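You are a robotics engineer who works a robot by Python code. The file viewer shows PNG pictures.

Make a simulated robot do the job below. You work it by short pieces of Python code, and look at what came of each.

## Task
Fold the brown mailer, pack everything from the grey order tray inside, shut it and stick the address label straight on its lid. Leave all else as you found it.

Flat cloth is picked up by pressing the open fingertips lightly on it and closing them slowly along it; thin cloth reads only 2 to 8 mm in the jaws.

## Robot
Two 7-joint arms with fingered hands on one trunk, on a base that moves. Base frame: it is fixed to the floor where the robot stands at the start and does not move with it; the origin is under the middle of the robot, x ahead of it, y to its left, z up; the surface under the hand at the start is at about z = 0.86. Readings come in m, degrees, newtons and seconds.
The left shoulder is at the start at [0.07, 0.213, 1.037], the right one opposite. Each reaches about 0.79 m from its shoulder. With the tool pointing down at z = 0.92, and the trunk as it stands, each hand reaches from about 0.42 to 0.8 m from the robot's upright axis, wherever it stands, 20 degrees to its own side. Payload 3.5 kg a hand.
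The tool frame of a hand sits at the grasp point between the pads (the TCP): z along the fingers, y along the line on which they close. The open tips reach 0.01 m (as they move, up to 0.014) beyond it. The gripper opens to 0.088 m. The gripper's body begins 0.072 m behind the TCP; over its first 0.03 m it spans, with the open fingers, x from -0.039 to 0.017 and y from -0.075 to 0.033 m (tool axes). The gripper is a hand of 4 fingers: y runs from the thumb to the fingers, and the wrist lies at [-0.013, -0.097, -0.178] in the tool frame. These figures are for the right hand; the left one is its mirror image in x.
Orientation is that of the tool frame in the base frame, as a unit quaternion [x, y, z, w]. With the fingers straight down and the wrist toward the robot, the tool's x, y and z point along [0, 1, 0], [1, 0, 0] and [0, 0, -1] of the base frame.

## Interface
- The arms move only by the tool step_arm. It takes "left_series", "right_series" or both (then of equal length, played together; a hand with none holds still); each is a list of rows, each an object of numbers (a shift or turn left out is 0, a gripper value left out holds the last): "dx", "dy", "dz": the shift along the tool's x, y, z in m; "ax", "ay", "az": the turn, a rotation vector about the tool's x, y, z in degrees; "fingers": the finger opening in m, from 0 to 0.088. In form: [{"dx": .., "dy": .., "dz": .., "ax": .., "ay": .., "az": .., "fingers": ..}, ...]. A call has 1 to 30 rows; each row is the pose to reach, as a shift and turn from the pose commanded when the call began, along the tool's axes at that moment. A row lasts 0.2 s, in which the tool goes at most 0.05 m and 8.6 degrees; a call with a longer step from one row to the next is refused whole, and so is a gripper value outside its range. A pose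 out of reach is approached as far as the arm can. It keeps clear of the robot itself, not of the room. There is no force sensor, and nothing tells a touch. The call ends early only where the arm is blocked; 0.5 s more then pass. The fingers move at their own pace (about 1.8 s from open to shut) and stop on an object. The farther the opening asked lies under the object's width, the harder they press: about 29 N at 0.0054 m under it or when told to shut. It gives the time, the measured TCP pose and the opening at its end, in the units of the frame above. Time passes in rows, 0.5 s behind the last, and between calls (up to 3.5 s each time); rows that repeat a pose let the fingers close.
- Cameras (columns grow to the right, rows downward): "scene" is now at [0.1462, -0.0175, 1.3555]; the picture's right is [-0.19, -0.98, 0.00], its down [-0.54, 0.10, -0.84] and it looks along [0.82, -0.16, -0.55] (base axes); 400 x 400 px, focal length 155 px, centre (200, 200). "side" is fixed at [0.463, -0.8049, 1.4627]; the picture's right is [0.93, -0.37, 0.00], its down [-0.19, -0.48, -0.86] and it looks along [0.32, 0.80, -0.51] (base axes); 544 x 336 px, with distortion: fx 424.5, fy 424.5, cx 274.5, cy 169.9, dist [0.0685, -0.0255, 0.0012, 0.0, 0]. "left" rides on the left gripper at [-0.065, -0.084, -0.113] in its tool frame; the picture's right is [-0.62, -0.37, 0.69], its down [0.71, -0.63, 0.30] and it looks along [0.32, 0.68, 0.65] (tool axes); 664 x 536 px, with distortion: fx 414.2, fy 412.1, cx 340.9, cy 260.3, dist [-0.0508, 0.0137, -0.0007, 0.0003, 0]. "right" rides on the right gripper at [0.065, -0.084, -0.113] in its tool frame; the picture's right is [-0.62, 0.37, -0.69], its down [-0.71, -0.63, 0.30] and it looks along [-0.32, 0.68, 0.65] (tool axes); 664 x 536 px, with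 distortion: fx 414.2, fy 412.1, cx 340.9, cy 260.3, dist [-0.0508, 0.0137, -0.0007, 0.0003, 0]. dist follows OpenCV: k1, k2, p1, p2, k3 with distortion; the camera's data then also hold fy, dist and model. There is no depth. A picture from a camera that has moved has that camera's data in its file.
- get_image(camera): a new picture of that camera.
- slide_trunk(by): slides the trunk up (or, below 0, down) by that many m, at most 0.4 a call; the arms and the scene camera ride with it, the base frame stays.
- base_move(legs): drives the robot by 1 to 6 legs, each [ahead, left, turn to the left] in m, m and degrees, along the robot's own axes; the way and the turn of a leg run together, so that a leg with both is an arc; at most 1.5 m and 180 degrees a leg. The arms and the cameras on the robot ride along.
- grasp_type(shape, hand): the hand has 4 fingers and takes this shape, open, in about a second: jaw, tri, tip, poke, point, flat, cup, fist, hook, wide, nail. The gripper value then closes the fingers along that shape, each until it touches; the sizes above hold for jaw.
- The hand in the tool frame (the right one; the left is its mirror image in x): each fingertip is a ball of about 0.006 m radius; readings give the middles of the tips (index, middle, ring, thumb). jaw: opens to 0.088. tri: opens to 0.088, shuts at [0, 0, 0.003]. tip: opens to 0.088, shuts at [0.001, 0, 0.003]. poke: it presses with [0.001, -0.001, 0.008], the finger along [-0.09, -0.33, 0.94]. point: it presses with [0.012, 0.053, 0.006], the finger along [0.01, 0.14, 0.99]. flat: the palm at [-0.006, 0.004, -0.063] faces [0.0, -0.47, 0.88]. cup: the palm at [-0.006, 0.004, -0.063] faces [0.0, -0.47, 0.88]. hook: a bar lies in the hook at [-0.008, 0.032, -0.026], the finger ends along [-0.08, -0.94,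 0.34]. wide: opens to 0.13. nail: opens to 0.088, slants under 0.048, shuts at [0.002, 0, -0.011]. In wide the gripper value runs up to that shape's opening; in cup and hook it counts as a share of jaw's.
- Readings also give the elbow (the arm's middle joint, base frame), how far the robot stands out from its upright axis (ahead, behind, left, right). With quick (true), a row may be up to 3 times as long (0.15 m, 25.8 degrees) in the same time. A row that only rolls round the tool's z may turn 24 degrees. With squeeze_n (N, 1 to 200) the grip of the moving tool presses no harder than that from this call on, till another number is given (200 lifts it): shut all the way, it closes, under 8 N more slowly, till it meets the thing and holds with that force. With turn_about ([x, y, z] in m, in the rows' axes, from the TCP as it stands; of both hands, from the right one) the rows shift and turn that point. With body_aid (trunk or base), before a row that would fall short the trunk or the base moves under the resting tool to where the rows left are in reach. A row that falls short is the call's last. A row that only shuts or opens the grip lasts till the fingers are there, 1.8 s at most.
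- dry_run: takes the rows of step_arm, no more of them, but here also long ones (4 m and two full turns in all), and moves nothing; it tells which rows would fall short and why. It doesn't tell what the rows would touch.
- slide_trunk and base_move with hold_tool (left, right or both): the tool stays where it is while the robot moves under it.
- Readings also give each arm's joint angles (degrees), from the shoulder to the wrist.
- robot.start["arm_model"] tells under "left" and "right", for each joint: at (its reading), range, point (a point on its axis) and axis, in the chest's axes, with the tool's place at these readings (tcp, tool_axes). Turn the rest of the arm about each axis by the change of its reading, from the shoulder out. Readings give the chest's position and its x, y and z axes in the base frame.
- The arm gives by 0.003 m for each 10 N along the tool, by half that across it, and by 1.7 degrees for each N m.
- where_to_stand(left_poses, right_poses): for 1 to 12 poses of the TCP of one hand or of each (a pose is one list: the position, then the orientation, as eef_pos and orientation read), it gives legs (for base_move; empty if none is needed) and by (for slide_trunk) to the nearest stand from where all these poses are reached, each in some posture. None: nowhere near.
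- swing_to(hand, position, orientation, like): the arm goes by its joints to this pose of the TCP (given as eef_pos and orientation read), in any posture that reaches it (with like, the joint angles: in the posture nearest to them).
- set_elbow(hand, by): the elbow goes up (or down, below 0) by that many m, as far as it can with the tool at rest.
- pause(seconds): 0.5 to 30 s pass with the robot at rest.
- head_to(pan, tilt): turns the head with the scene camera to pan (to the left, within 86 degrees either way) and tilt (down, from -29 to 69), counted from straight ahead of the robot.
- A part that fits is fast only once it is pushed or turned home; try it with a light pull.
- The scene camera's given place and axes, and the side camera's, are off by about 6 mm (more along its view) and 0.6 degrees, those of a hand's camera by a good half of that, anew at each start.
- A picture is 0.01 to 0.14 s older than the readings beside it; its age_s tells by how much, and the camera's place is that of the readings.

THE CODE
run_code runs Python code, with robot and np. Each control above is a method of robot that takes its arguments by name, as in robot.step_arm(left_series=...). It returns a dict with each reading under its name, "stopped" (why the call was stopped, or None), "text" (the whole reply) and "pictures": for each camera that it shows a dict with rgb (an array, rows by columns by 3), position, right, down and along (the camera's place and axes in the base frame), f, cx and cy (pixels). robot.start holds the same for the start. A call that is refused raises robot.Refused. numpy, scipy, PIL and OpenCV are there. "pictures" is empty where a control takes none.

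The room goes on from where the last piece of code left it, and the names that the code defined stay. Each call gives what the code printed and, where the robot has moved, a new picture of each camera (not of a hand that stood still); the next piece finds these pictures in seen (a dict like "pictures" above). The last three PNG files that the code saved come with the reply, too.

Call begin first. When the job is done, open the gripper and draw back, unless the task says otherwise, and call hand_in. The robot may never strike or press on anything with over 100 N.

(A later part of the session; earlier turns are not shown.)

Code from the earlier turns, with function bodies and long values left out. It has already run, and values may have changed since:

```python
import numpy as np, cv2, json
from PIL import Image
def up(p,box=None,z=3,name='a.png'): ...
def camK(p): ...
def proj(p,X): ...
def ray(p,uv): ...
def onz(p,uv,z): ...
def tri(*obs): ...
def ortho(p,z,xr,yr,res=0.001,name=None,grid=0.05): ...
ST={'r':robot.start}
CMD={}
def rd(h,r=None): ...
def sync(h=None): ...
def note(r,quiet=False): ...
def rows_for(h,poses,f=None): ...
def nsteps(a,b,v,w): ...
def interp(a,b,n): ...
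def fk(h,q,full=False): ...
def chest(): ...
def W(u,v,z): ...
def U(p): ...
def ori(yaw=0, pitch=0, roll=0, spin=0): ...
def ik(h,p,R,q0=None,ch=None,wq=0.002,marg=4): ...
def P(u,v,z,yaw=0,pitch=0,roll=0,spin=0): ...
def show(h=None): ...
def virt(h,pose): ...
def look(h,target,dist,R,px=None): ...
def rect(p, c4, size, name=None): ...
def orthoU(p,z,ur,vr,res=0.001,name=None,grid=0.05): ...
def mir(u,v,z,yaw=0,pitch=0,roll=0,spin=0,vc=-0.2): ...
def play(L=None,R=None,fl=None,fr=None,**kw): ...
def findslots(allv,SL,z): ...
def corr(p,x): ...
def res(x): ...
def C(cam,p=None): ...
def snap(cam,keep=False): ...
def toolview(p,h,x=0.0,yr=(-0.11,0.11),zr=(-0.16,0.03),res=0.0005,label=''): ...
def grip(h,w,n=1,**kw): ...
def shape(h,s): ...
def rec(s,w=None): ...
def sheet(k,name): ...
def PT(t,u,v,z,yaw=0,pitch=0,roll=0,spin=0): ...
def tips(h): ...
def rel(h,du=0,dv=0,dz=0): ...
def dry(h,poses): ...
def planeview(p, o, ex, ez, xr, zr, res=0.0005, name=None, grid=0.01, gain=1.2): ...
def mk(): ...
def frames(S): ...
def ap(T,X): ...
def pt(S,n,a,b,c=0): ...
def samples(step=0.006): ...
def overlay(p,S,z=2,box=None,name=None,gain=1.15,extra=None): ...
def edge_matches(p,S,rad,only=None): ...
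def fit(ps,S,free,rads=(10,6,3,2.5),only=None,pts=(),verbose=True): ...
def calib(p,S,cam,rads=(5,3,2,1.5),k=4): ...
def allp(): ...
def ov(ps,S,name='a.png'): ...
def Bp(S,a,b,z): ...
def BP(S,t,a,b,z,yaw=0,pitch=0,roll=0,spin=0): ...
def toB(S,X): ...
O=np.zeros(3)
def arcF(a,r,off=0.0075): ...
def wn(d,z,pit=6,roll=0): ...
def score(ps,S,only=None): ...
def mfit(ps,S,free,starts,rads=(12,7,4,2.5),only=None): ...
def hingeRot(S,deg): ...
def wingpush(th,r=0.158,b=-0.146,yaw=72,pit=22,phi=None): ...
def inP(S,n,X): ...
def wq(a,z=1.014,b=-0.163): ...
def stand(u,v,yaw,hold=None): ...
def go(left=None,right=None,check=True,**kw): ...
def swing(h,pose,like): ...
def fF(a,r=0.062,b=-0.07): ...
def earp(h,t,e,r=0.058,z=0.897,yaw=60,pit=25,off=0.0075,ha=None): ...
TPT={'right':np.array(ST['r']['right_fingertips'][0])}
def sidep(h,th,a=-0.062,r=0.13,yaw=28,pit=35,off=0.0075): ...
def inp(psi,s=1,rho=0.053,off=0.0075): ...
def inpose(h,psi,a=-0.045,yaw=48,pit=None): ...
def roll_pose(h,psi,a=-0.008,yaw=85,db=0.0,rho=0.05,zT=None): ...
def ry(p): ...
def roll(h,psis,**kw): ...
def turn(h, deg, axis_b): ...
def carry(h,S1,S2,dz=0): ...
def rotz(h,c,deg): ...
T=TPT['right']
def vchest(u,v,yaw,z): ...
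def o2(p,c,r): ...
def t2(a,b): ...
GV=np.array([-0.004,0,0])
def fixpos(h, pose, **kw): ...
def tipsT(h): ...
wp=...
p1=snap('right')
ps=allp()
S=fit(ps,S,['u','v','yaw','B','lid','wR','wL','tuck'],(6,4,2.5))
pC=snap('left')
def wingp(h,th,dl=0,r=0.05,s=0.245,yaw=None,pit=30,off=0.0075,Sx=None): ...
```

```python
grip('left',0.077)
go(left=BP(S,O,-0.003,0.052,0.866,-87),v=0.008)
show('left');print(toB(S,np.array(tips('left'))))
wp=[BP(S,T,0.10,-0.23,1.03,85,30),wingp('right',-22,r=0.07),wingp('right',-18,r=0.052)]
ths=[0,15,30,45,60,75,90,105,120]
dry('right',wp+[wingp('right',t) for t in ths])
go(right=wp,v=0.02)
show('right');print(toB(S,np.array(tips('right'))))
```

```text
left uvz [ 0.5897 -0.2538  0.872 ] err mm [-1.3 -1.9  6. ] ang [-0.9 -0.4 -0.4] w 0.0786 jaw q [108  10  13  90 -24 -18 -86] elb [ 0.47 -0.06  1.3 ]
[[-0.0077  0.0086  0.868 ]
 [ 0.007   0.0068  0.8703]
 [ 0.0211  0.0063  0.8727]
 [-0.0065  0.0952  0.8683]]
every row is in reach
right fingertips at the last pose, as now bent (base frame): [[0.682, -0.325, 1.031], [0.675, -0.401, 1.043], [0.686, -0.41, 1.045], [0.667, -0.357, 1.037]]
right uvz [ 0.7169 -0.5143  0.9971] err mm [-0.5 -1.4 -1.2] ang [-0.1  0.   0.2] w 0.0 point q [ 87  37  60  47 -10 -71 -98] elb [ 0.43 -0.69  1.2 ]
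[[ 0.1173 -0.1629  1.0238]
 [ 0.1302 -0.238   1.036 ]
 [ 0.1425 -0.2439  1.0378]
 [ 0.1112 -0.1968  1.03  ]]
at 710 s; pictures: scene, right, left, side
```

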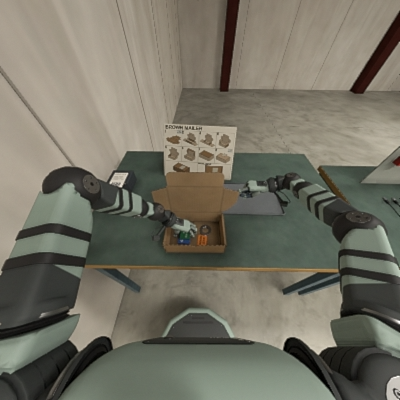

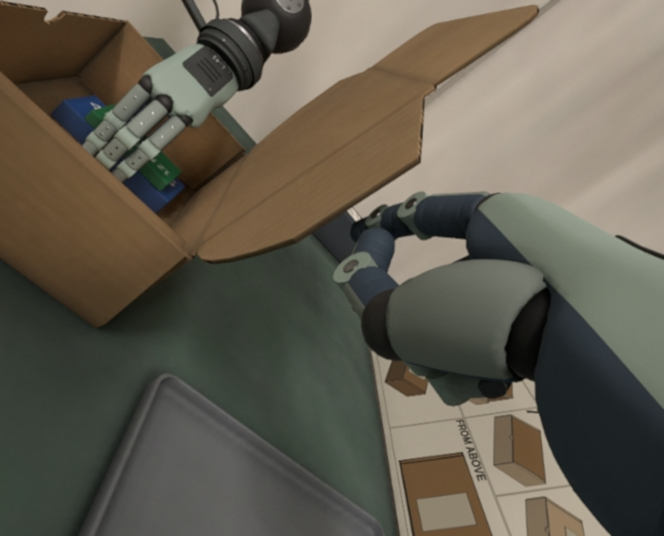

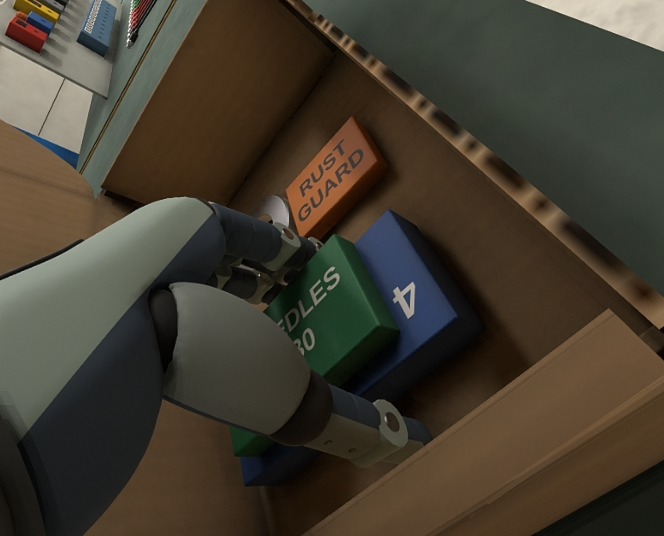

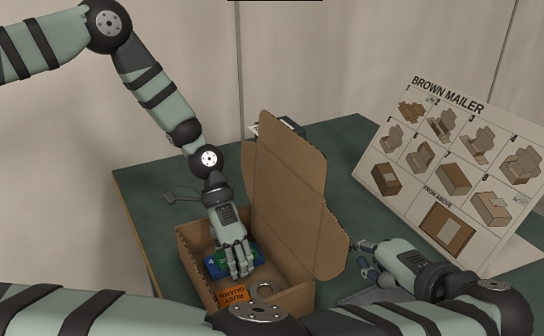

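```python
S0=dict(S)
dlf=lambda th: np.interp(th,[-4,22,45,90,135],[0,11,9,0,-8])
go(right=[wingp('right',t,dlf(t),Sx=S0) for t in (-4,8,22,35,50)],v=0.008,w=3)
show('right')
ps=allp();S=mfit(ps,S,['u','v','yaw','B','lid','wR'],[dict(lid=6,wR=50),dict(lid=12,wR=40),dict(lid=0,wR=60)]);ov(ps,S,'ov.png')
print(inP(S,'wR',np.array(tips('right'))[0]))
```

```text
right uvz [ 0.6443 -0.5064  0.9969] err mm [-0.4 -2.8 -2.7] ang [-0.1  0.2  0.1] w 0.0806 point q [ 100   53   48   83  -10  -49 -102] elb [ 0.38 -0.76  1.25]
1450 {'u': 0.5935, 'v': -0.3067, 'yaw': -0.3, 'B': 92.3, 'lid': -6.3, 'wR': 47.4}
1689 {'u': 0.5935, 'v': -0.3065, 'yaw': -0.3, 'B': 91.2, 'lid': 9.5, 'wR': 28.3}
1440 {'u': 0.5935, 'v': -0.3064, 'yaw': -0.2, 'B': 88.9, 'lid': -1.2, 'wR': 47.2}
[ 0.2446 -0.1549 -0.008 ]
at 713 s; pictures: scene, right, side, ov.png
```

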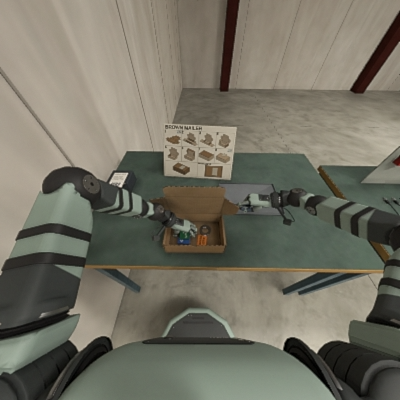

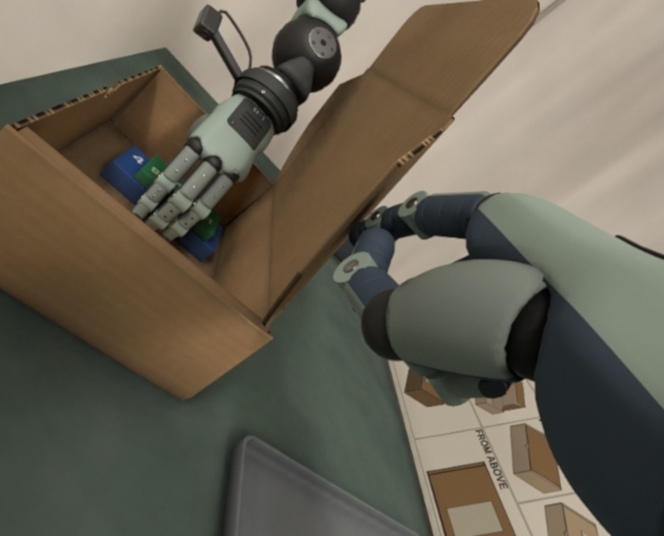

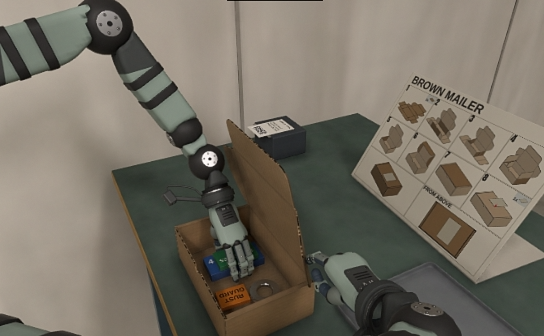

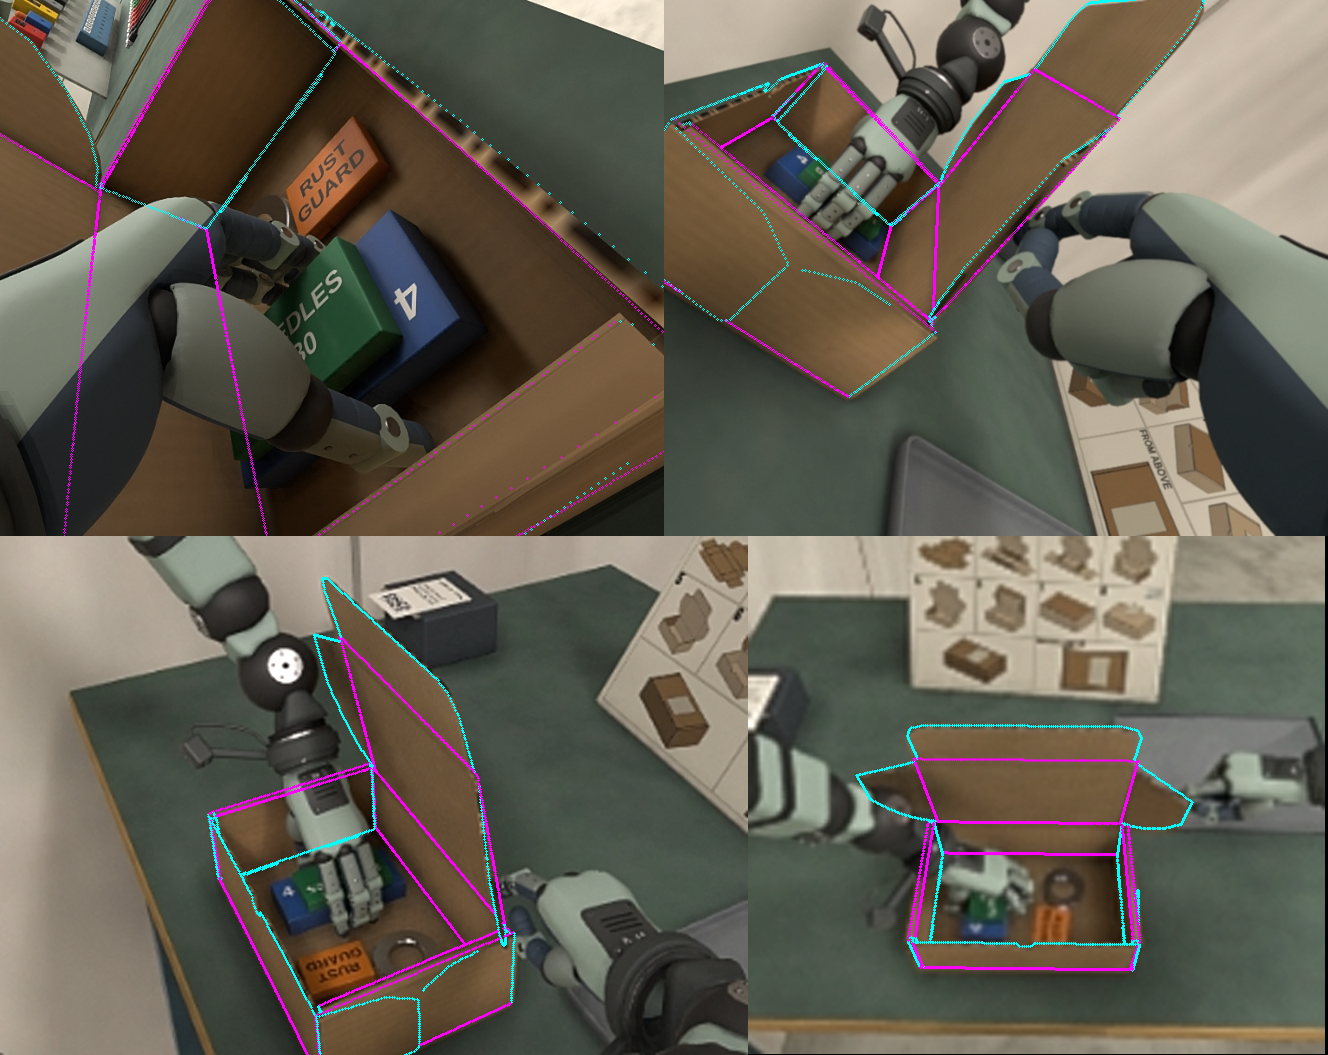

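```python
def wstep(h,dth,dl=0,r=0.052):
    global S,ps
    k='wL' if h=='left' else 'wR'
    th=S[k]+dth
    q=wingp(h,th,dl,r=r,Sx=S);e=np.array(ST['r'][h+'_eef_pos'])-CMD[h][0]
    go(**{h:(q[0]-e*0.7,q[1])},v=0.006,w=3)
    ps=allp();best=None
    for st in [{k:th,'lid':S['lid']+dl},{k:S[k]+dth/2,'lid':S['lid']+3},{k:th+6,'lid':S['lid']-4}]:
        s=fit(ps,dict(S,**st),['u','v','yaw','B','lid',k],(10,6,4,2.5),verbose=False);sc=score(ps,s,None)
        if best is None or sc>best[0]: best=(sc,s)
    S=best[1];print(best[0],{x:round(float(S[x]),4 if x in 'uv' else 1) for x in ['u','v','yaw','B','lid',k]},inP(S,k,np.array(tips(h))[0]))
wstep('right',12);wstep('right',14);ov(ps,S,'ov.png')
```

```text
1767 {'u': 0.5935, 'v': -0.3062, 'yaw': -0.2, 'B': 92.4, 'lid': 13.8, 'wR': 31.3} [ 0.2505 -0.159  -0.0084]
1821 {'u': 0.5931, 'v': -0.3067, 'yaw': -0.3, 'B': 91.8, 'lid': 14.9, 'wR': 43.8} [ 0.2476 -0.1632 -0.0093]
at 715 s; pictures: scene, right, side, ov.png
```

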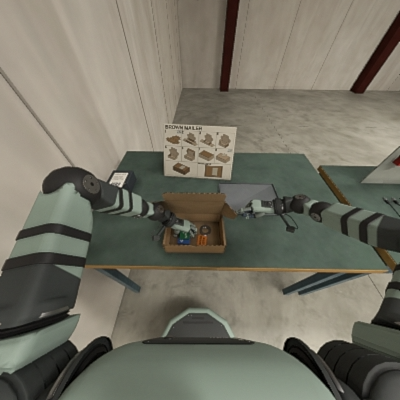

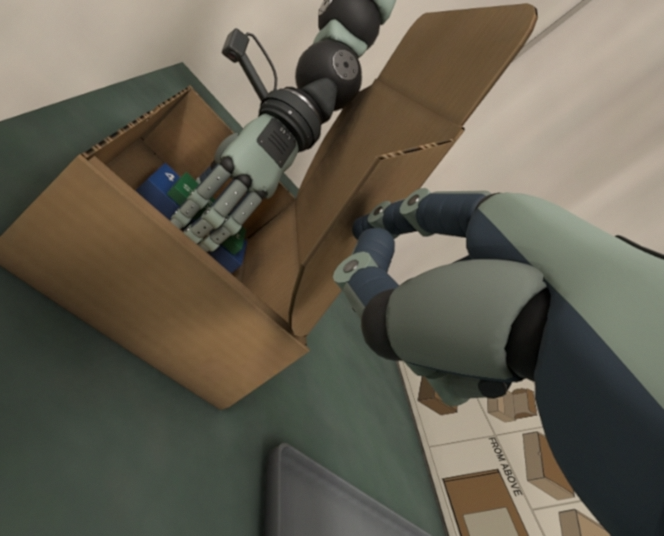

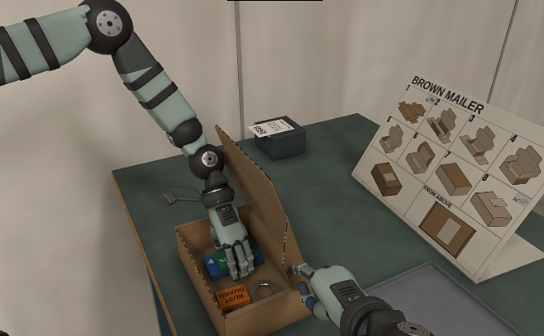

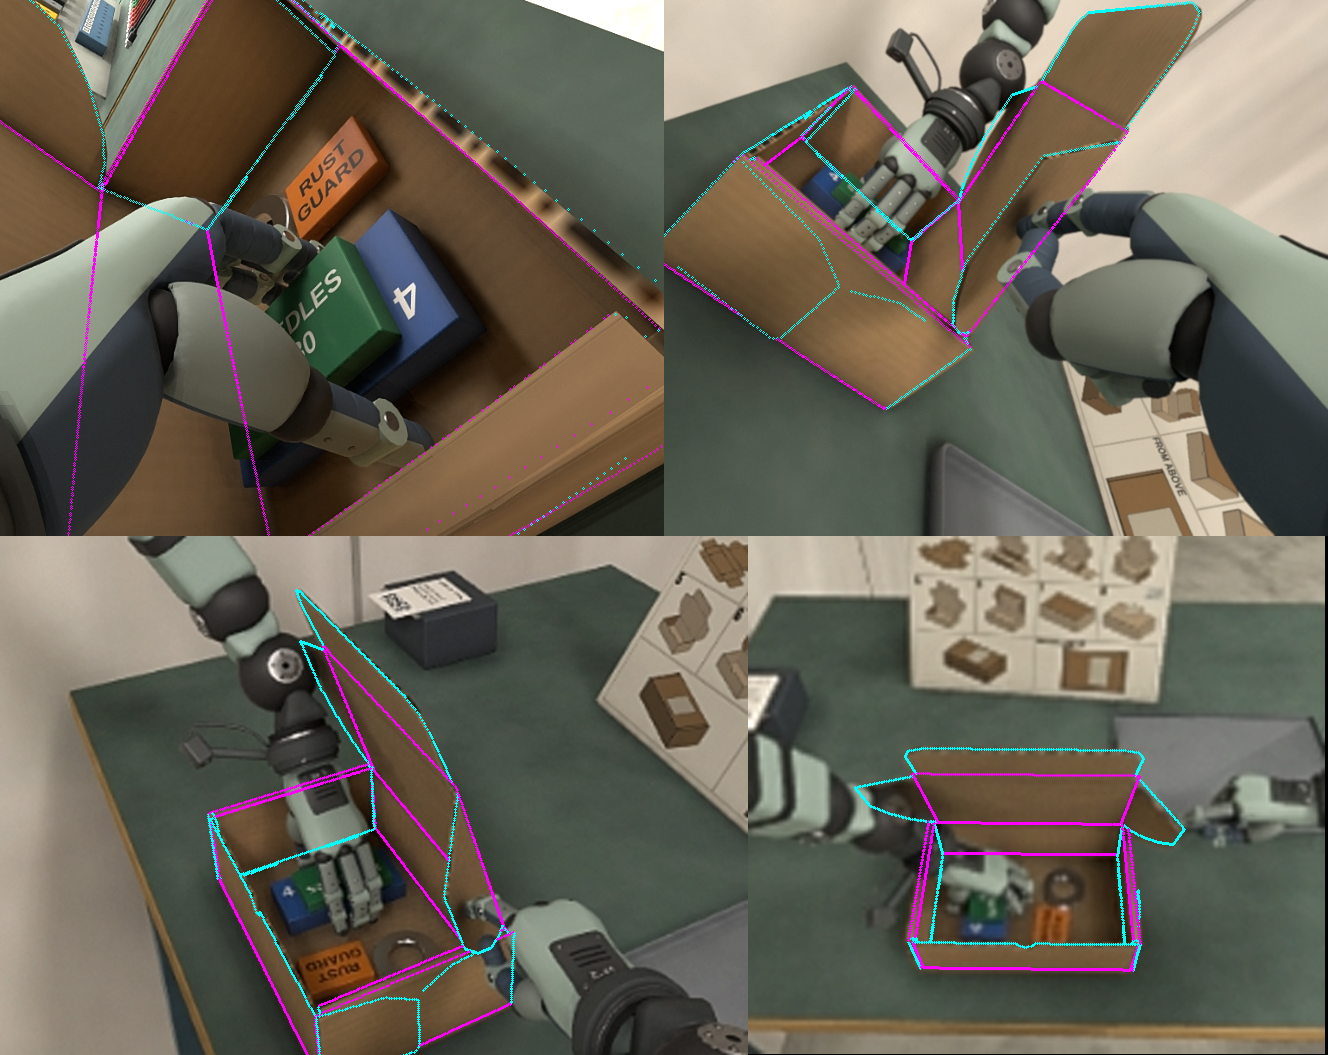

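```python
wstep('right',15,-2.5,0.05);wstep('right',15,-4,0.05);wstep('right',15,-5,0.05);ov(ps,S,'ov.png');show('left')
```

```text
1753 {'u': 0.5935, 'v': -0.307, 'yaw': -0.2, 'B': 90.8, 'lid': 16.1, 'wR': 55.9} [ 0.2481 -0.166  -0.0094]
1865 {'u': 0.5944, 'v': -0.3065, 'yaw': -0.3, 'B': 91.7, 'lid': 11.3, 'wR': 71.9} [ 0.2441 -0.1643 -0.0082]
1809 {'u': 0.594, 'v': -0.307, 'yaw': -0.5, 'B': 90.7, 'lid': 7.4, 'wR': 84.8} [ 0.2459 -0.1625 -0.0083]
left uvz [ 0.5898 -0.2547  0.8717] err mm [-1.2 -2.8  5.7] ang [-0.6 -0.3 -0.4] w 0.0783 jaw q [108  10  14  90 -22 -18 -86] elb [ 0.47 -0.06  1.3 ]
at 719 s; pictures: scene, right, side, ov.png
```

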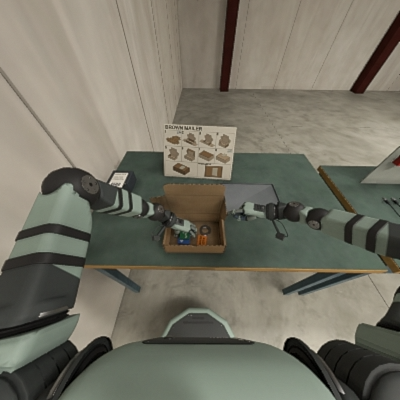

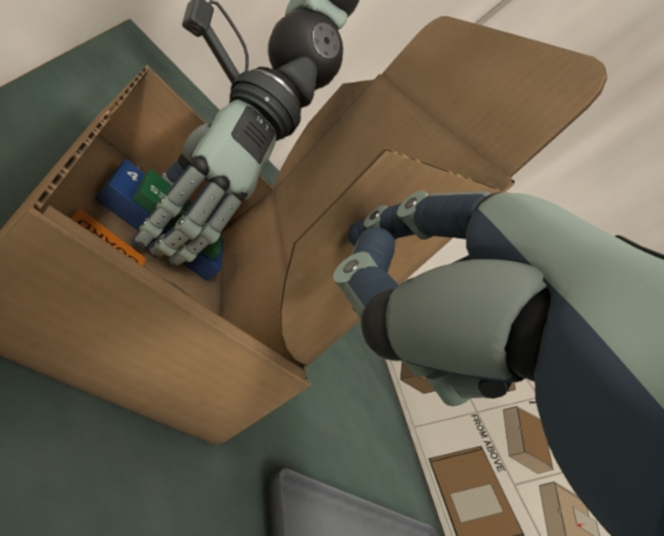

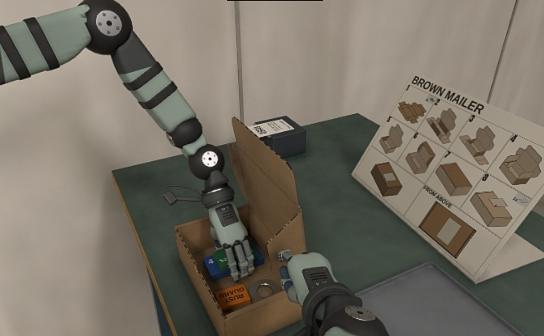

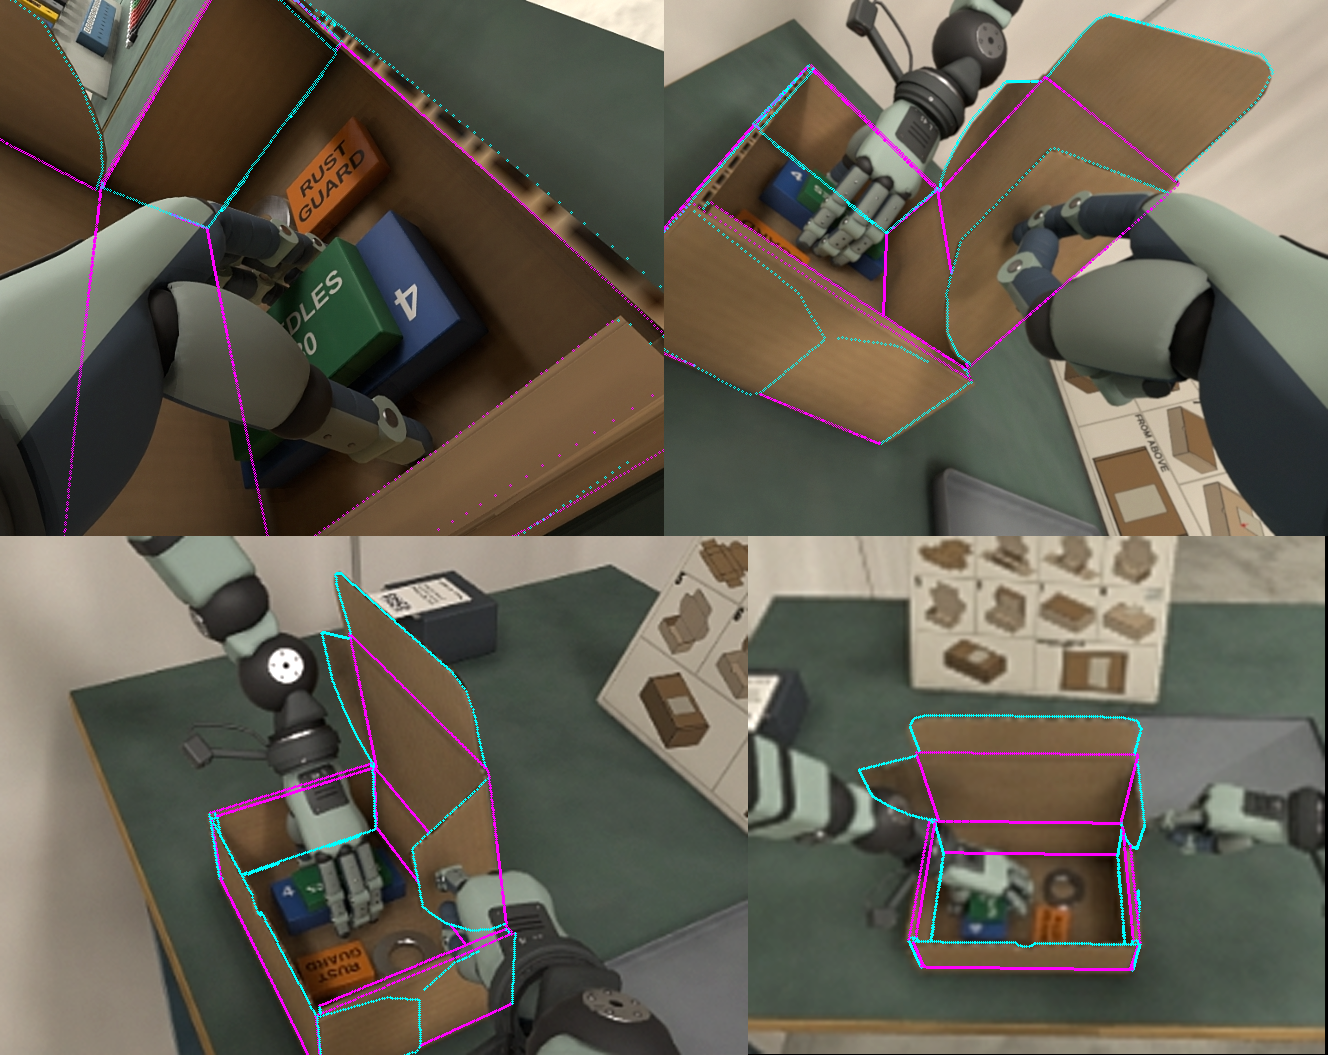

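```python
wstep('right',16,-5,0.05);wstep('right',18,-5,0.05)
pk=S['wR']
go(right=[wingp('right',t,r=0.05,Sx=S) for t in (105,90,72)]+[wingp('right',55,r=0.07,Sx=S)],v=0.012)
go(right=rel('right',dv=-0.04,du=-0.01))
ps=allp();S=mfit(ps,S,['u','v','yaw','B','lid','wR'],[dict(wR=85),dict(wR=75,lid=2)]);ov(ps,S,'ov.png')
```

```text
1674 {'u': 0.5935, 'v': -0.306, 'yaw': -0.3, 'B': 91.5, 'lid': 1.9, 'wR': 98.2} [ 0.245  -0.1616 -0.0069]
1742 {'u': 0.5938, 'v': -0.305, 'yaw': -0.3, 'B': 91.2, 'lid': -1.5, 'wR': 112.6} [ 0.2468 -0.1623 -0.0069]
1925 {'u': 0.594, 'v': -0.3059, 'yaw': -0.3, 'B': 90.9, 'lid': 0.2, 'wR': 73.6}
1923 {'u': 0.594, 'v': -0.3059, 'yaw': -0.3, 'B': 91.0, 'lid': 0.0, 'wR': 73.5}
at 724 s; pictures: scene, right, left, side, ov.png
```

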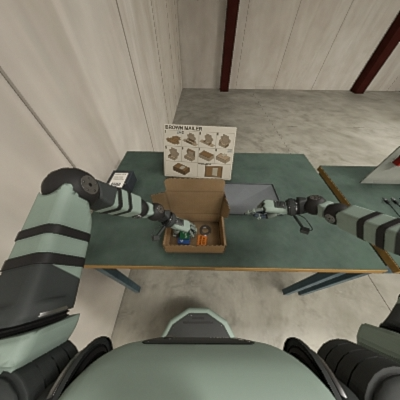

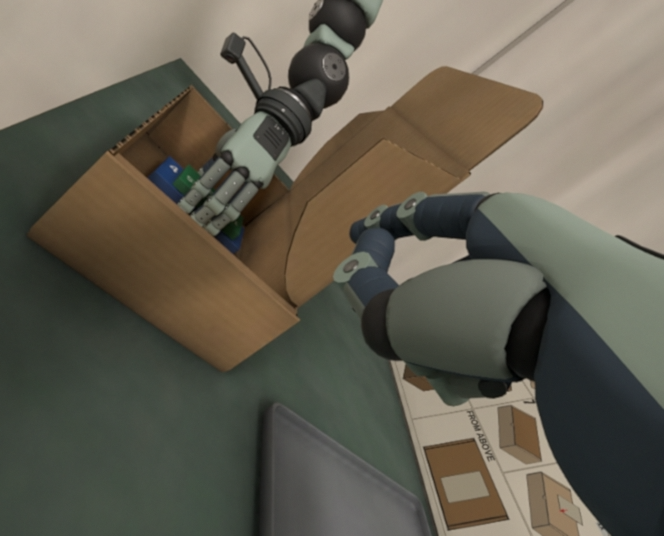

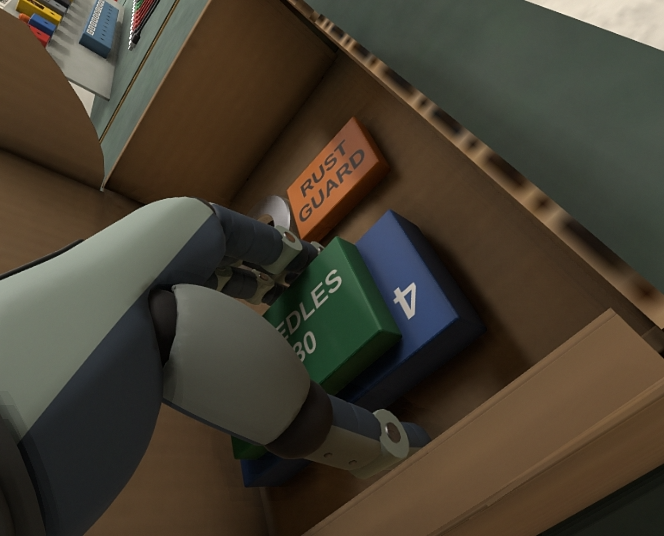

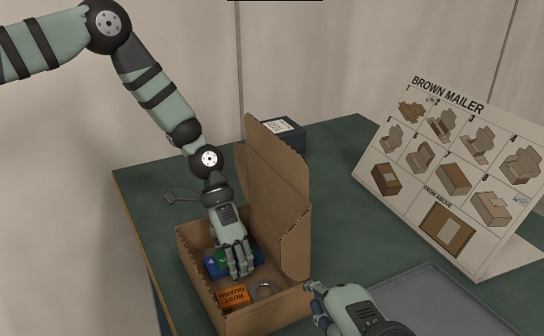

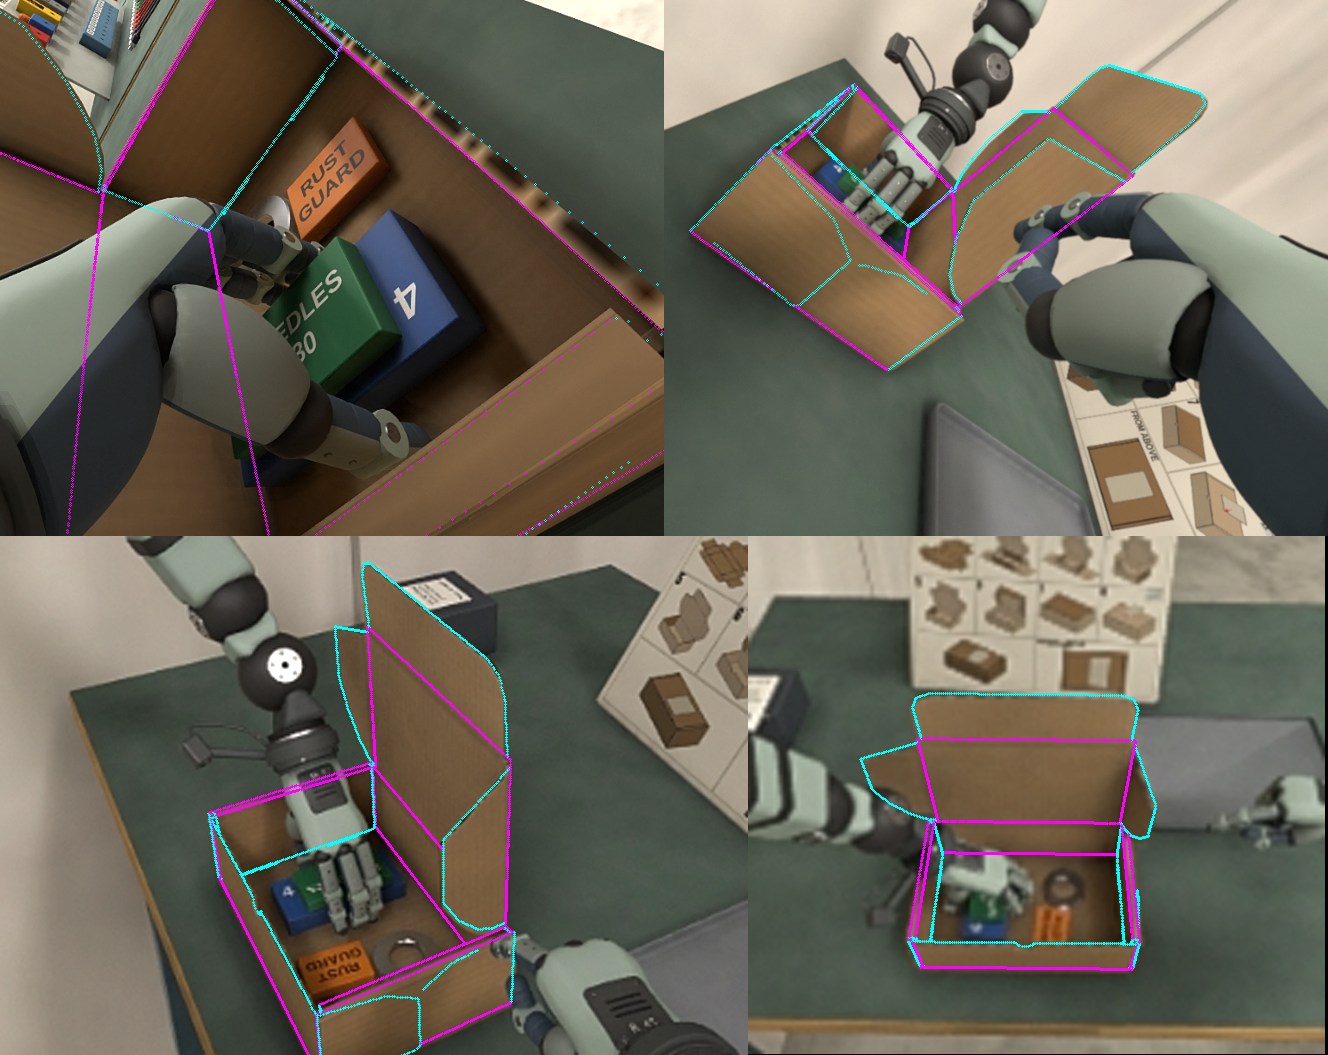

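```python
go(right=[wingp('right',62,r=0.052,Sx=S)]+[wingp('right',t,d,r=0.05,Sx=S) for t,d in ((80,0),(95,0),(110,-1),(127,-4))],v=0.01,w=4)
ps=allp();S=mfit(ps,S,['u','v','yaw','B','lid','wR'],[dict(wR=122,lid=-3)])
go(right=[wingp('right',t,r=0.05,Sx=S) for t in (110,95,78)]+[wingp('right',60,r=0.07,Sx=S)],v=0.012)
go(right=rel('right',dv=-0.04,du=-0.01))
ps=allp();S=mfit(ps,S,['u','v','yaw','B','lid','wR'],[dict(wR=85,lid=0),dict(wR=78,lid=0)]);ov(ps,S,'ov.png')
```

```text
1678 {'u': 0.5937, 'v': -0.3072, 'yaw': -0.3, 'B': 92.7, 'lid': -4.8, 'wR': 128.0}
1935 {'u': 0.5939, 'v': -0.3072, 'yaw': -0.3, 'B': 91.8, 'lid': -1.0, 'wR': 84.1}
1934 {'u': 0.5939, 'v': -0.3072, 'yaw': -0.3, 'B': 91.8, 'lid': -1.0, 'wR': 84.1}
at 730 s; pictures: scene, right, side, ov.png
```

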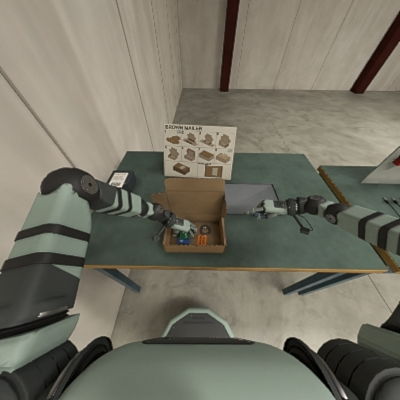

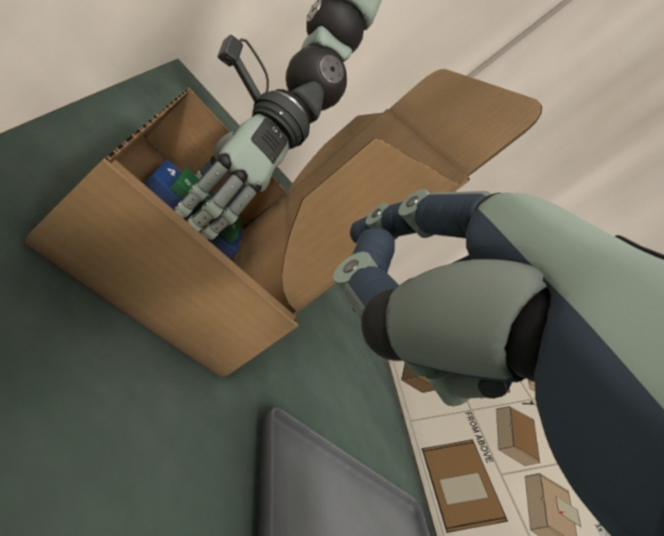

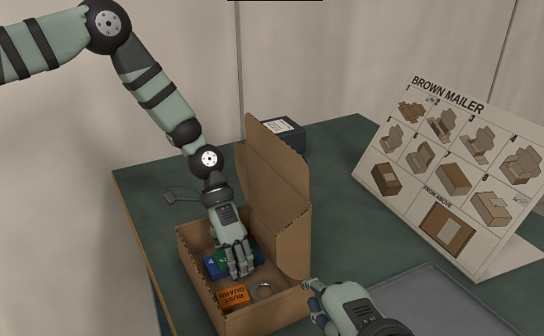

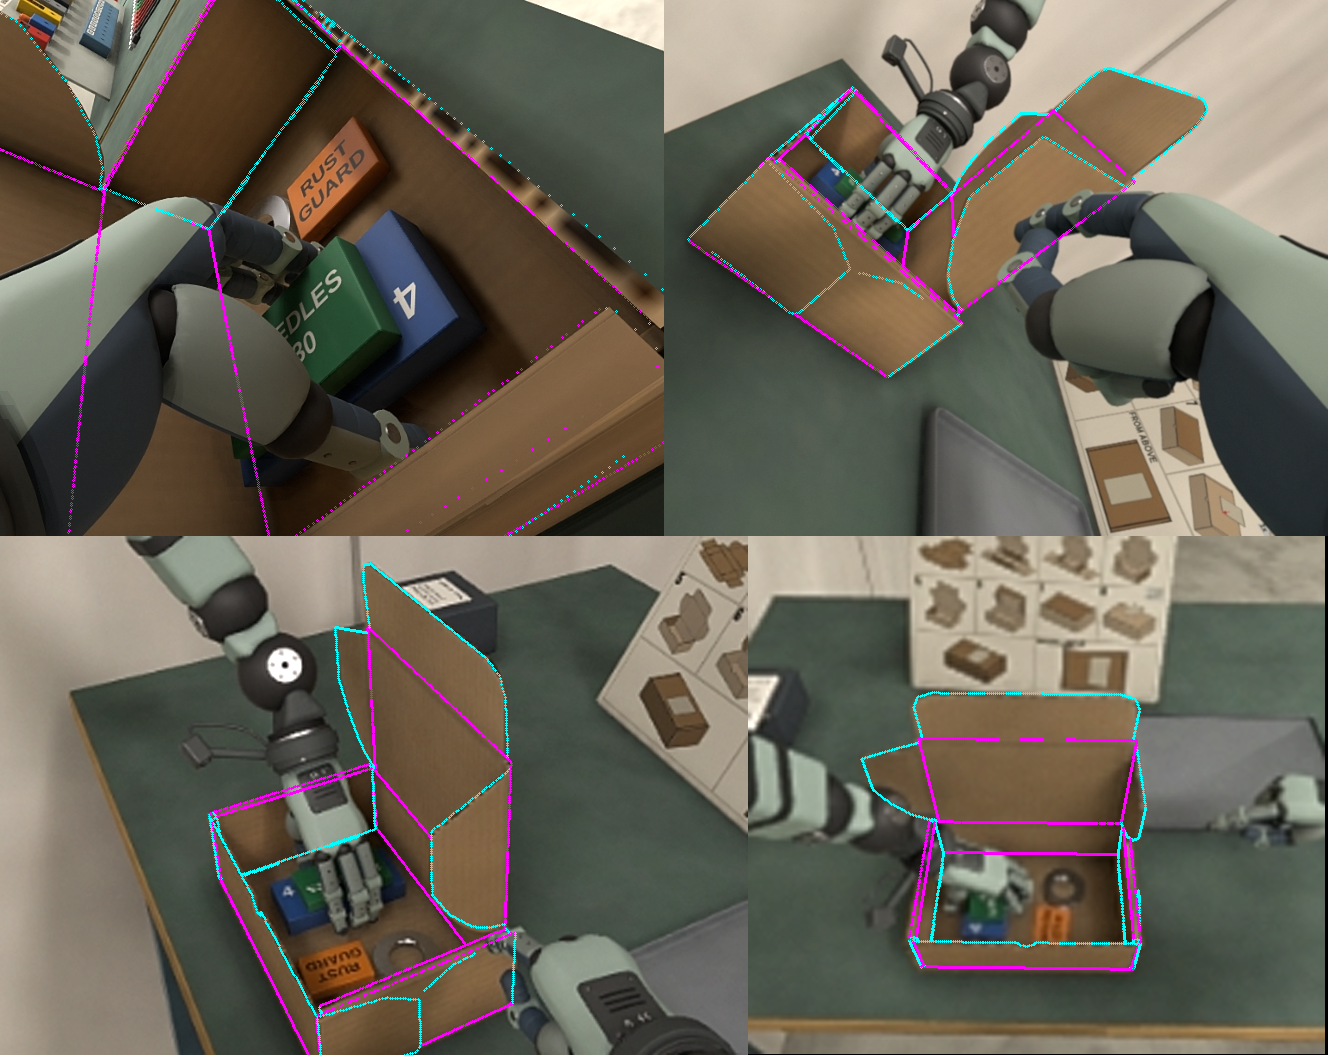

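```python
go(left=[rel('left',dz=0.04),BP(S,O,-0.01,0.05,0.99,-85),BP(S,O,-0.01,0.22,1.02,-80,15)],v=0.025)
shape('left','point');shape('right','jaw');grip('right',0.075)
go(right=[BP(S,O,-0.06,-0.20,1.0,65,10),BP(S,O,-0.04,-0.04,0.99,62),BP(S,O,-0.026,-0.031,0.90,62)],v=0.025)
print(toB(S,np.array(tips('right'))))
ps=allp();S=fit(ps,S,['u','v','yaw','B','lid','wR','wL'],(6,4,2.5));ov(ps,S,'ov.png')
TL=TPT['left']
wp=[BP(S,TL,0.10,0.23,1.03,-85,30),wingp('left',-22,r=0.07),wingp('left',-15,r=0.052)]
dry('left',wp+[wingp('left',t,d) for t,d in ((10,5),(30,15),(55,16),(85,7),(128,-4))])
```

```text
[[-0.0097  0.0084  0.8962]
 [ 0.0019  0.0019  0.8956]
 [ 0.0152 -0.0034  0.8996]
 [-0.0466 -0.0701  0.897 ]]
{'u': 0.5934, 'v': -0.3067, 'yaw': -0.0, 'B': 92.0, 'lid': -1.1, 'wR': 82.7, 'wL': 0.7} n 1582 med 0.71
every row is in reach
left fingertips at the last pose, as now bent (base frame): [[0.648, -0.142, 1.028], [0.623, -0.072, 1.043], [0.631, -0.061, 1.047], [0.626, -0.118, 1.038]]
at 742 s; pictures: scene, right, left, side, ov.png
```

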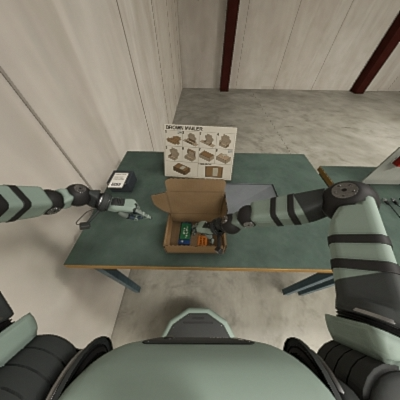

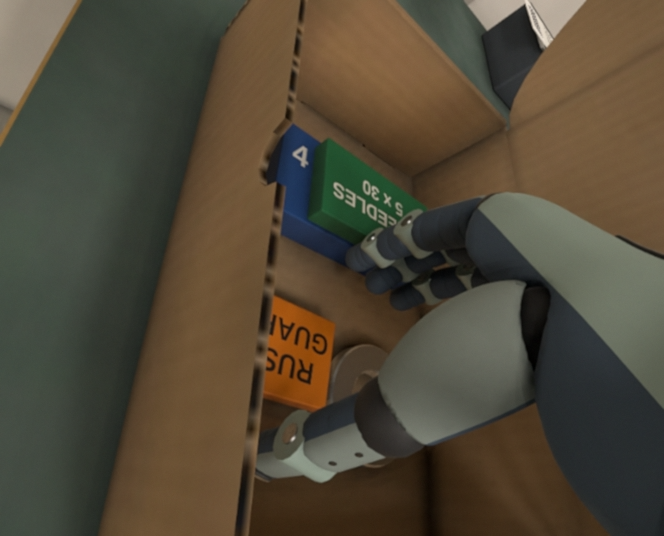

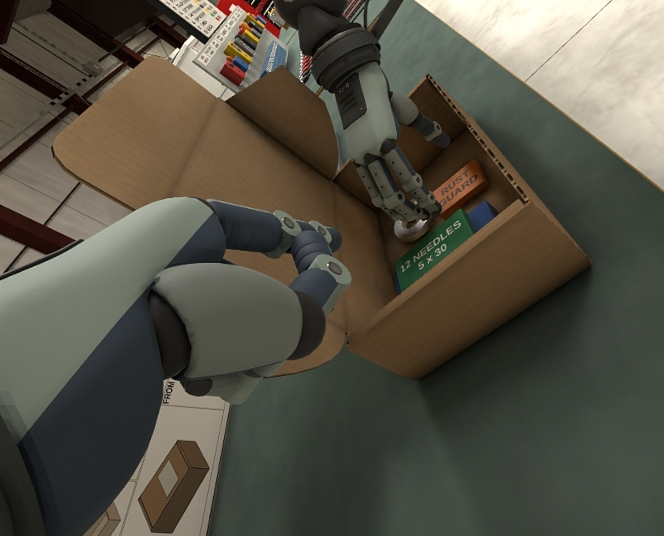

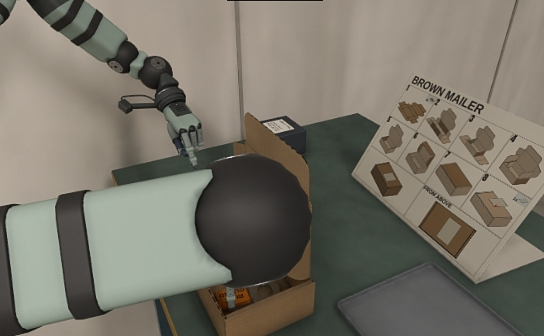

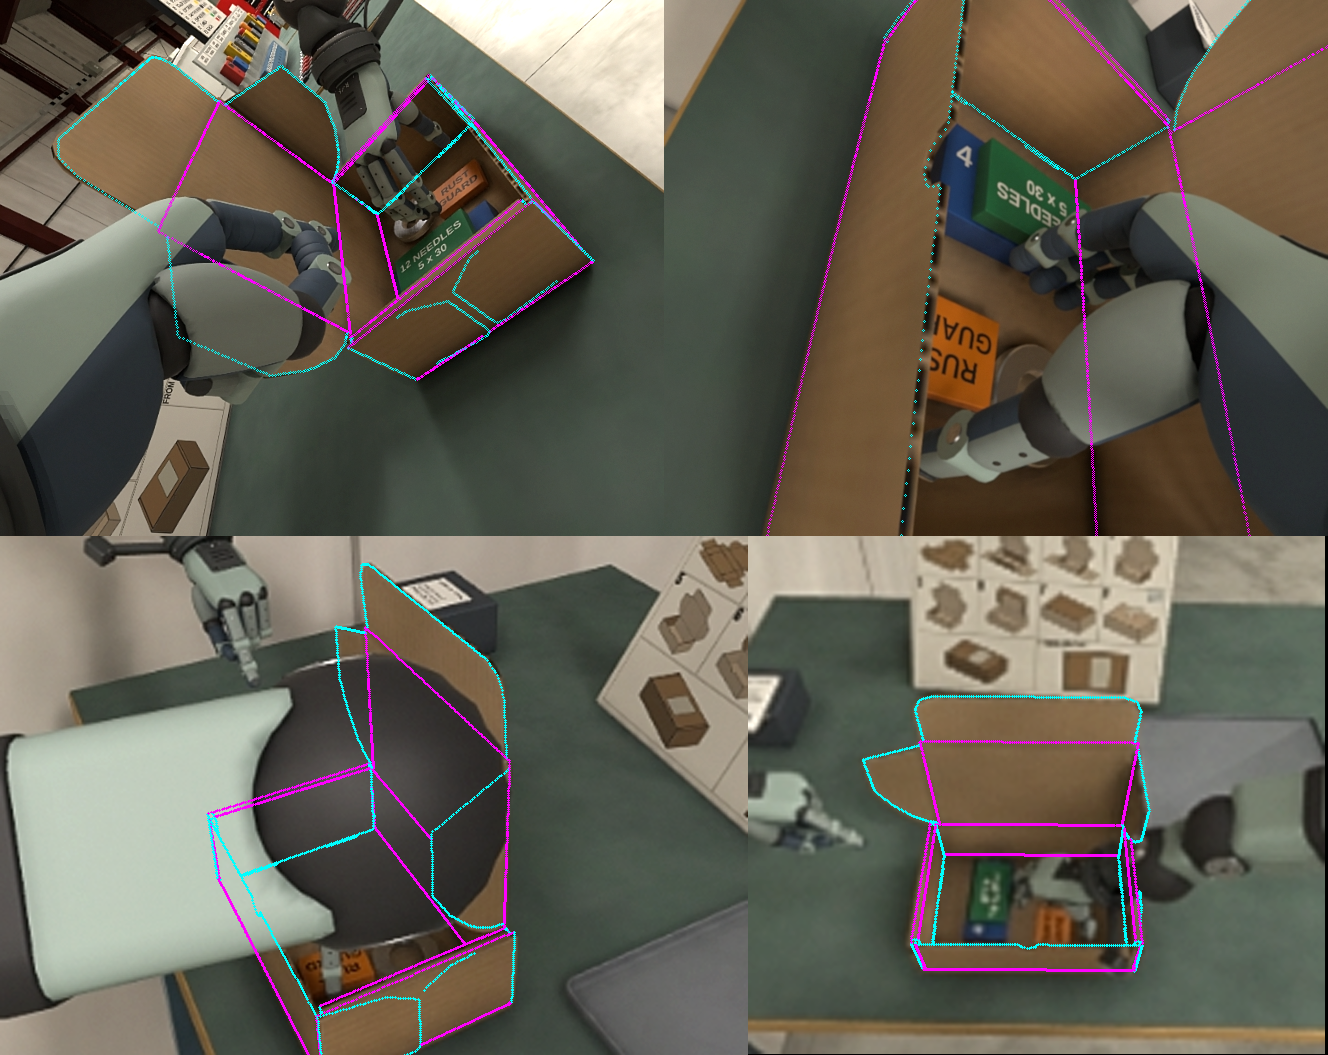

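```python
go(right=BP(S,O,-0.026,-0.031,0.866,62),v=0.008);show('right')
go(left=wp,v=0.02);show('left')
S0=dict(S)
go(left=[wingp('left',t,d,r=0.052,Sx=S0) for t,d in ((0,0),(12,5),(24,11),(36,14))],v=0.008,w=3)
ps=allp();S=mfit(ps,S,['u','v','yaw','B','lid','wL'],[dict(lid=13,wL=35),dict(lid=16,wL=28),dict(lid=8,wL=45)]);ov(ps,S,'ov.png')
print(inP(S,'wL',np.array(tips('left'))[0]))
```

```text
right uvz [ 0.5675 -0.3352  0.8731] err mm [0.1 2.5 7.1] ang [ 0.9 -0.5  0.1] w 0.0744 jaw q [ 98  23  45 105  11  12 -78] elb [ 0.46 -0.63  1.25]
left uvz [ 0.6946 -0.0968  1.0009] err mm [-1.6  0.1 -1.2] ang [-0.1 -0.2 -0.1] w 0.0 point q [ 87  40  51  46 -36 -73 -80] elb [0.42 0.06 1.2 ]
1344 {'u': 0.5941, 'v': -0.3065, 'yaw': 0.2, 'B': 92.5, 'lid': 14.0, 'wL': 36.1}
1344 {'u': 0.5941, 'v': -0.3065, 'yaw': 0.2, 'B': 92.5, 'lid': 14.0, 'wL': 36.0}
1130 {'u': 0.5939, 'v': -0.307, 'yaw': 0.3, 'B': 95.1, 'lid': 1.7, 'wL': 48.8}
[ 0.2533  0.1646 -0.0097]
at 749 s; pictures: scene, right, left, side, ov.png
```

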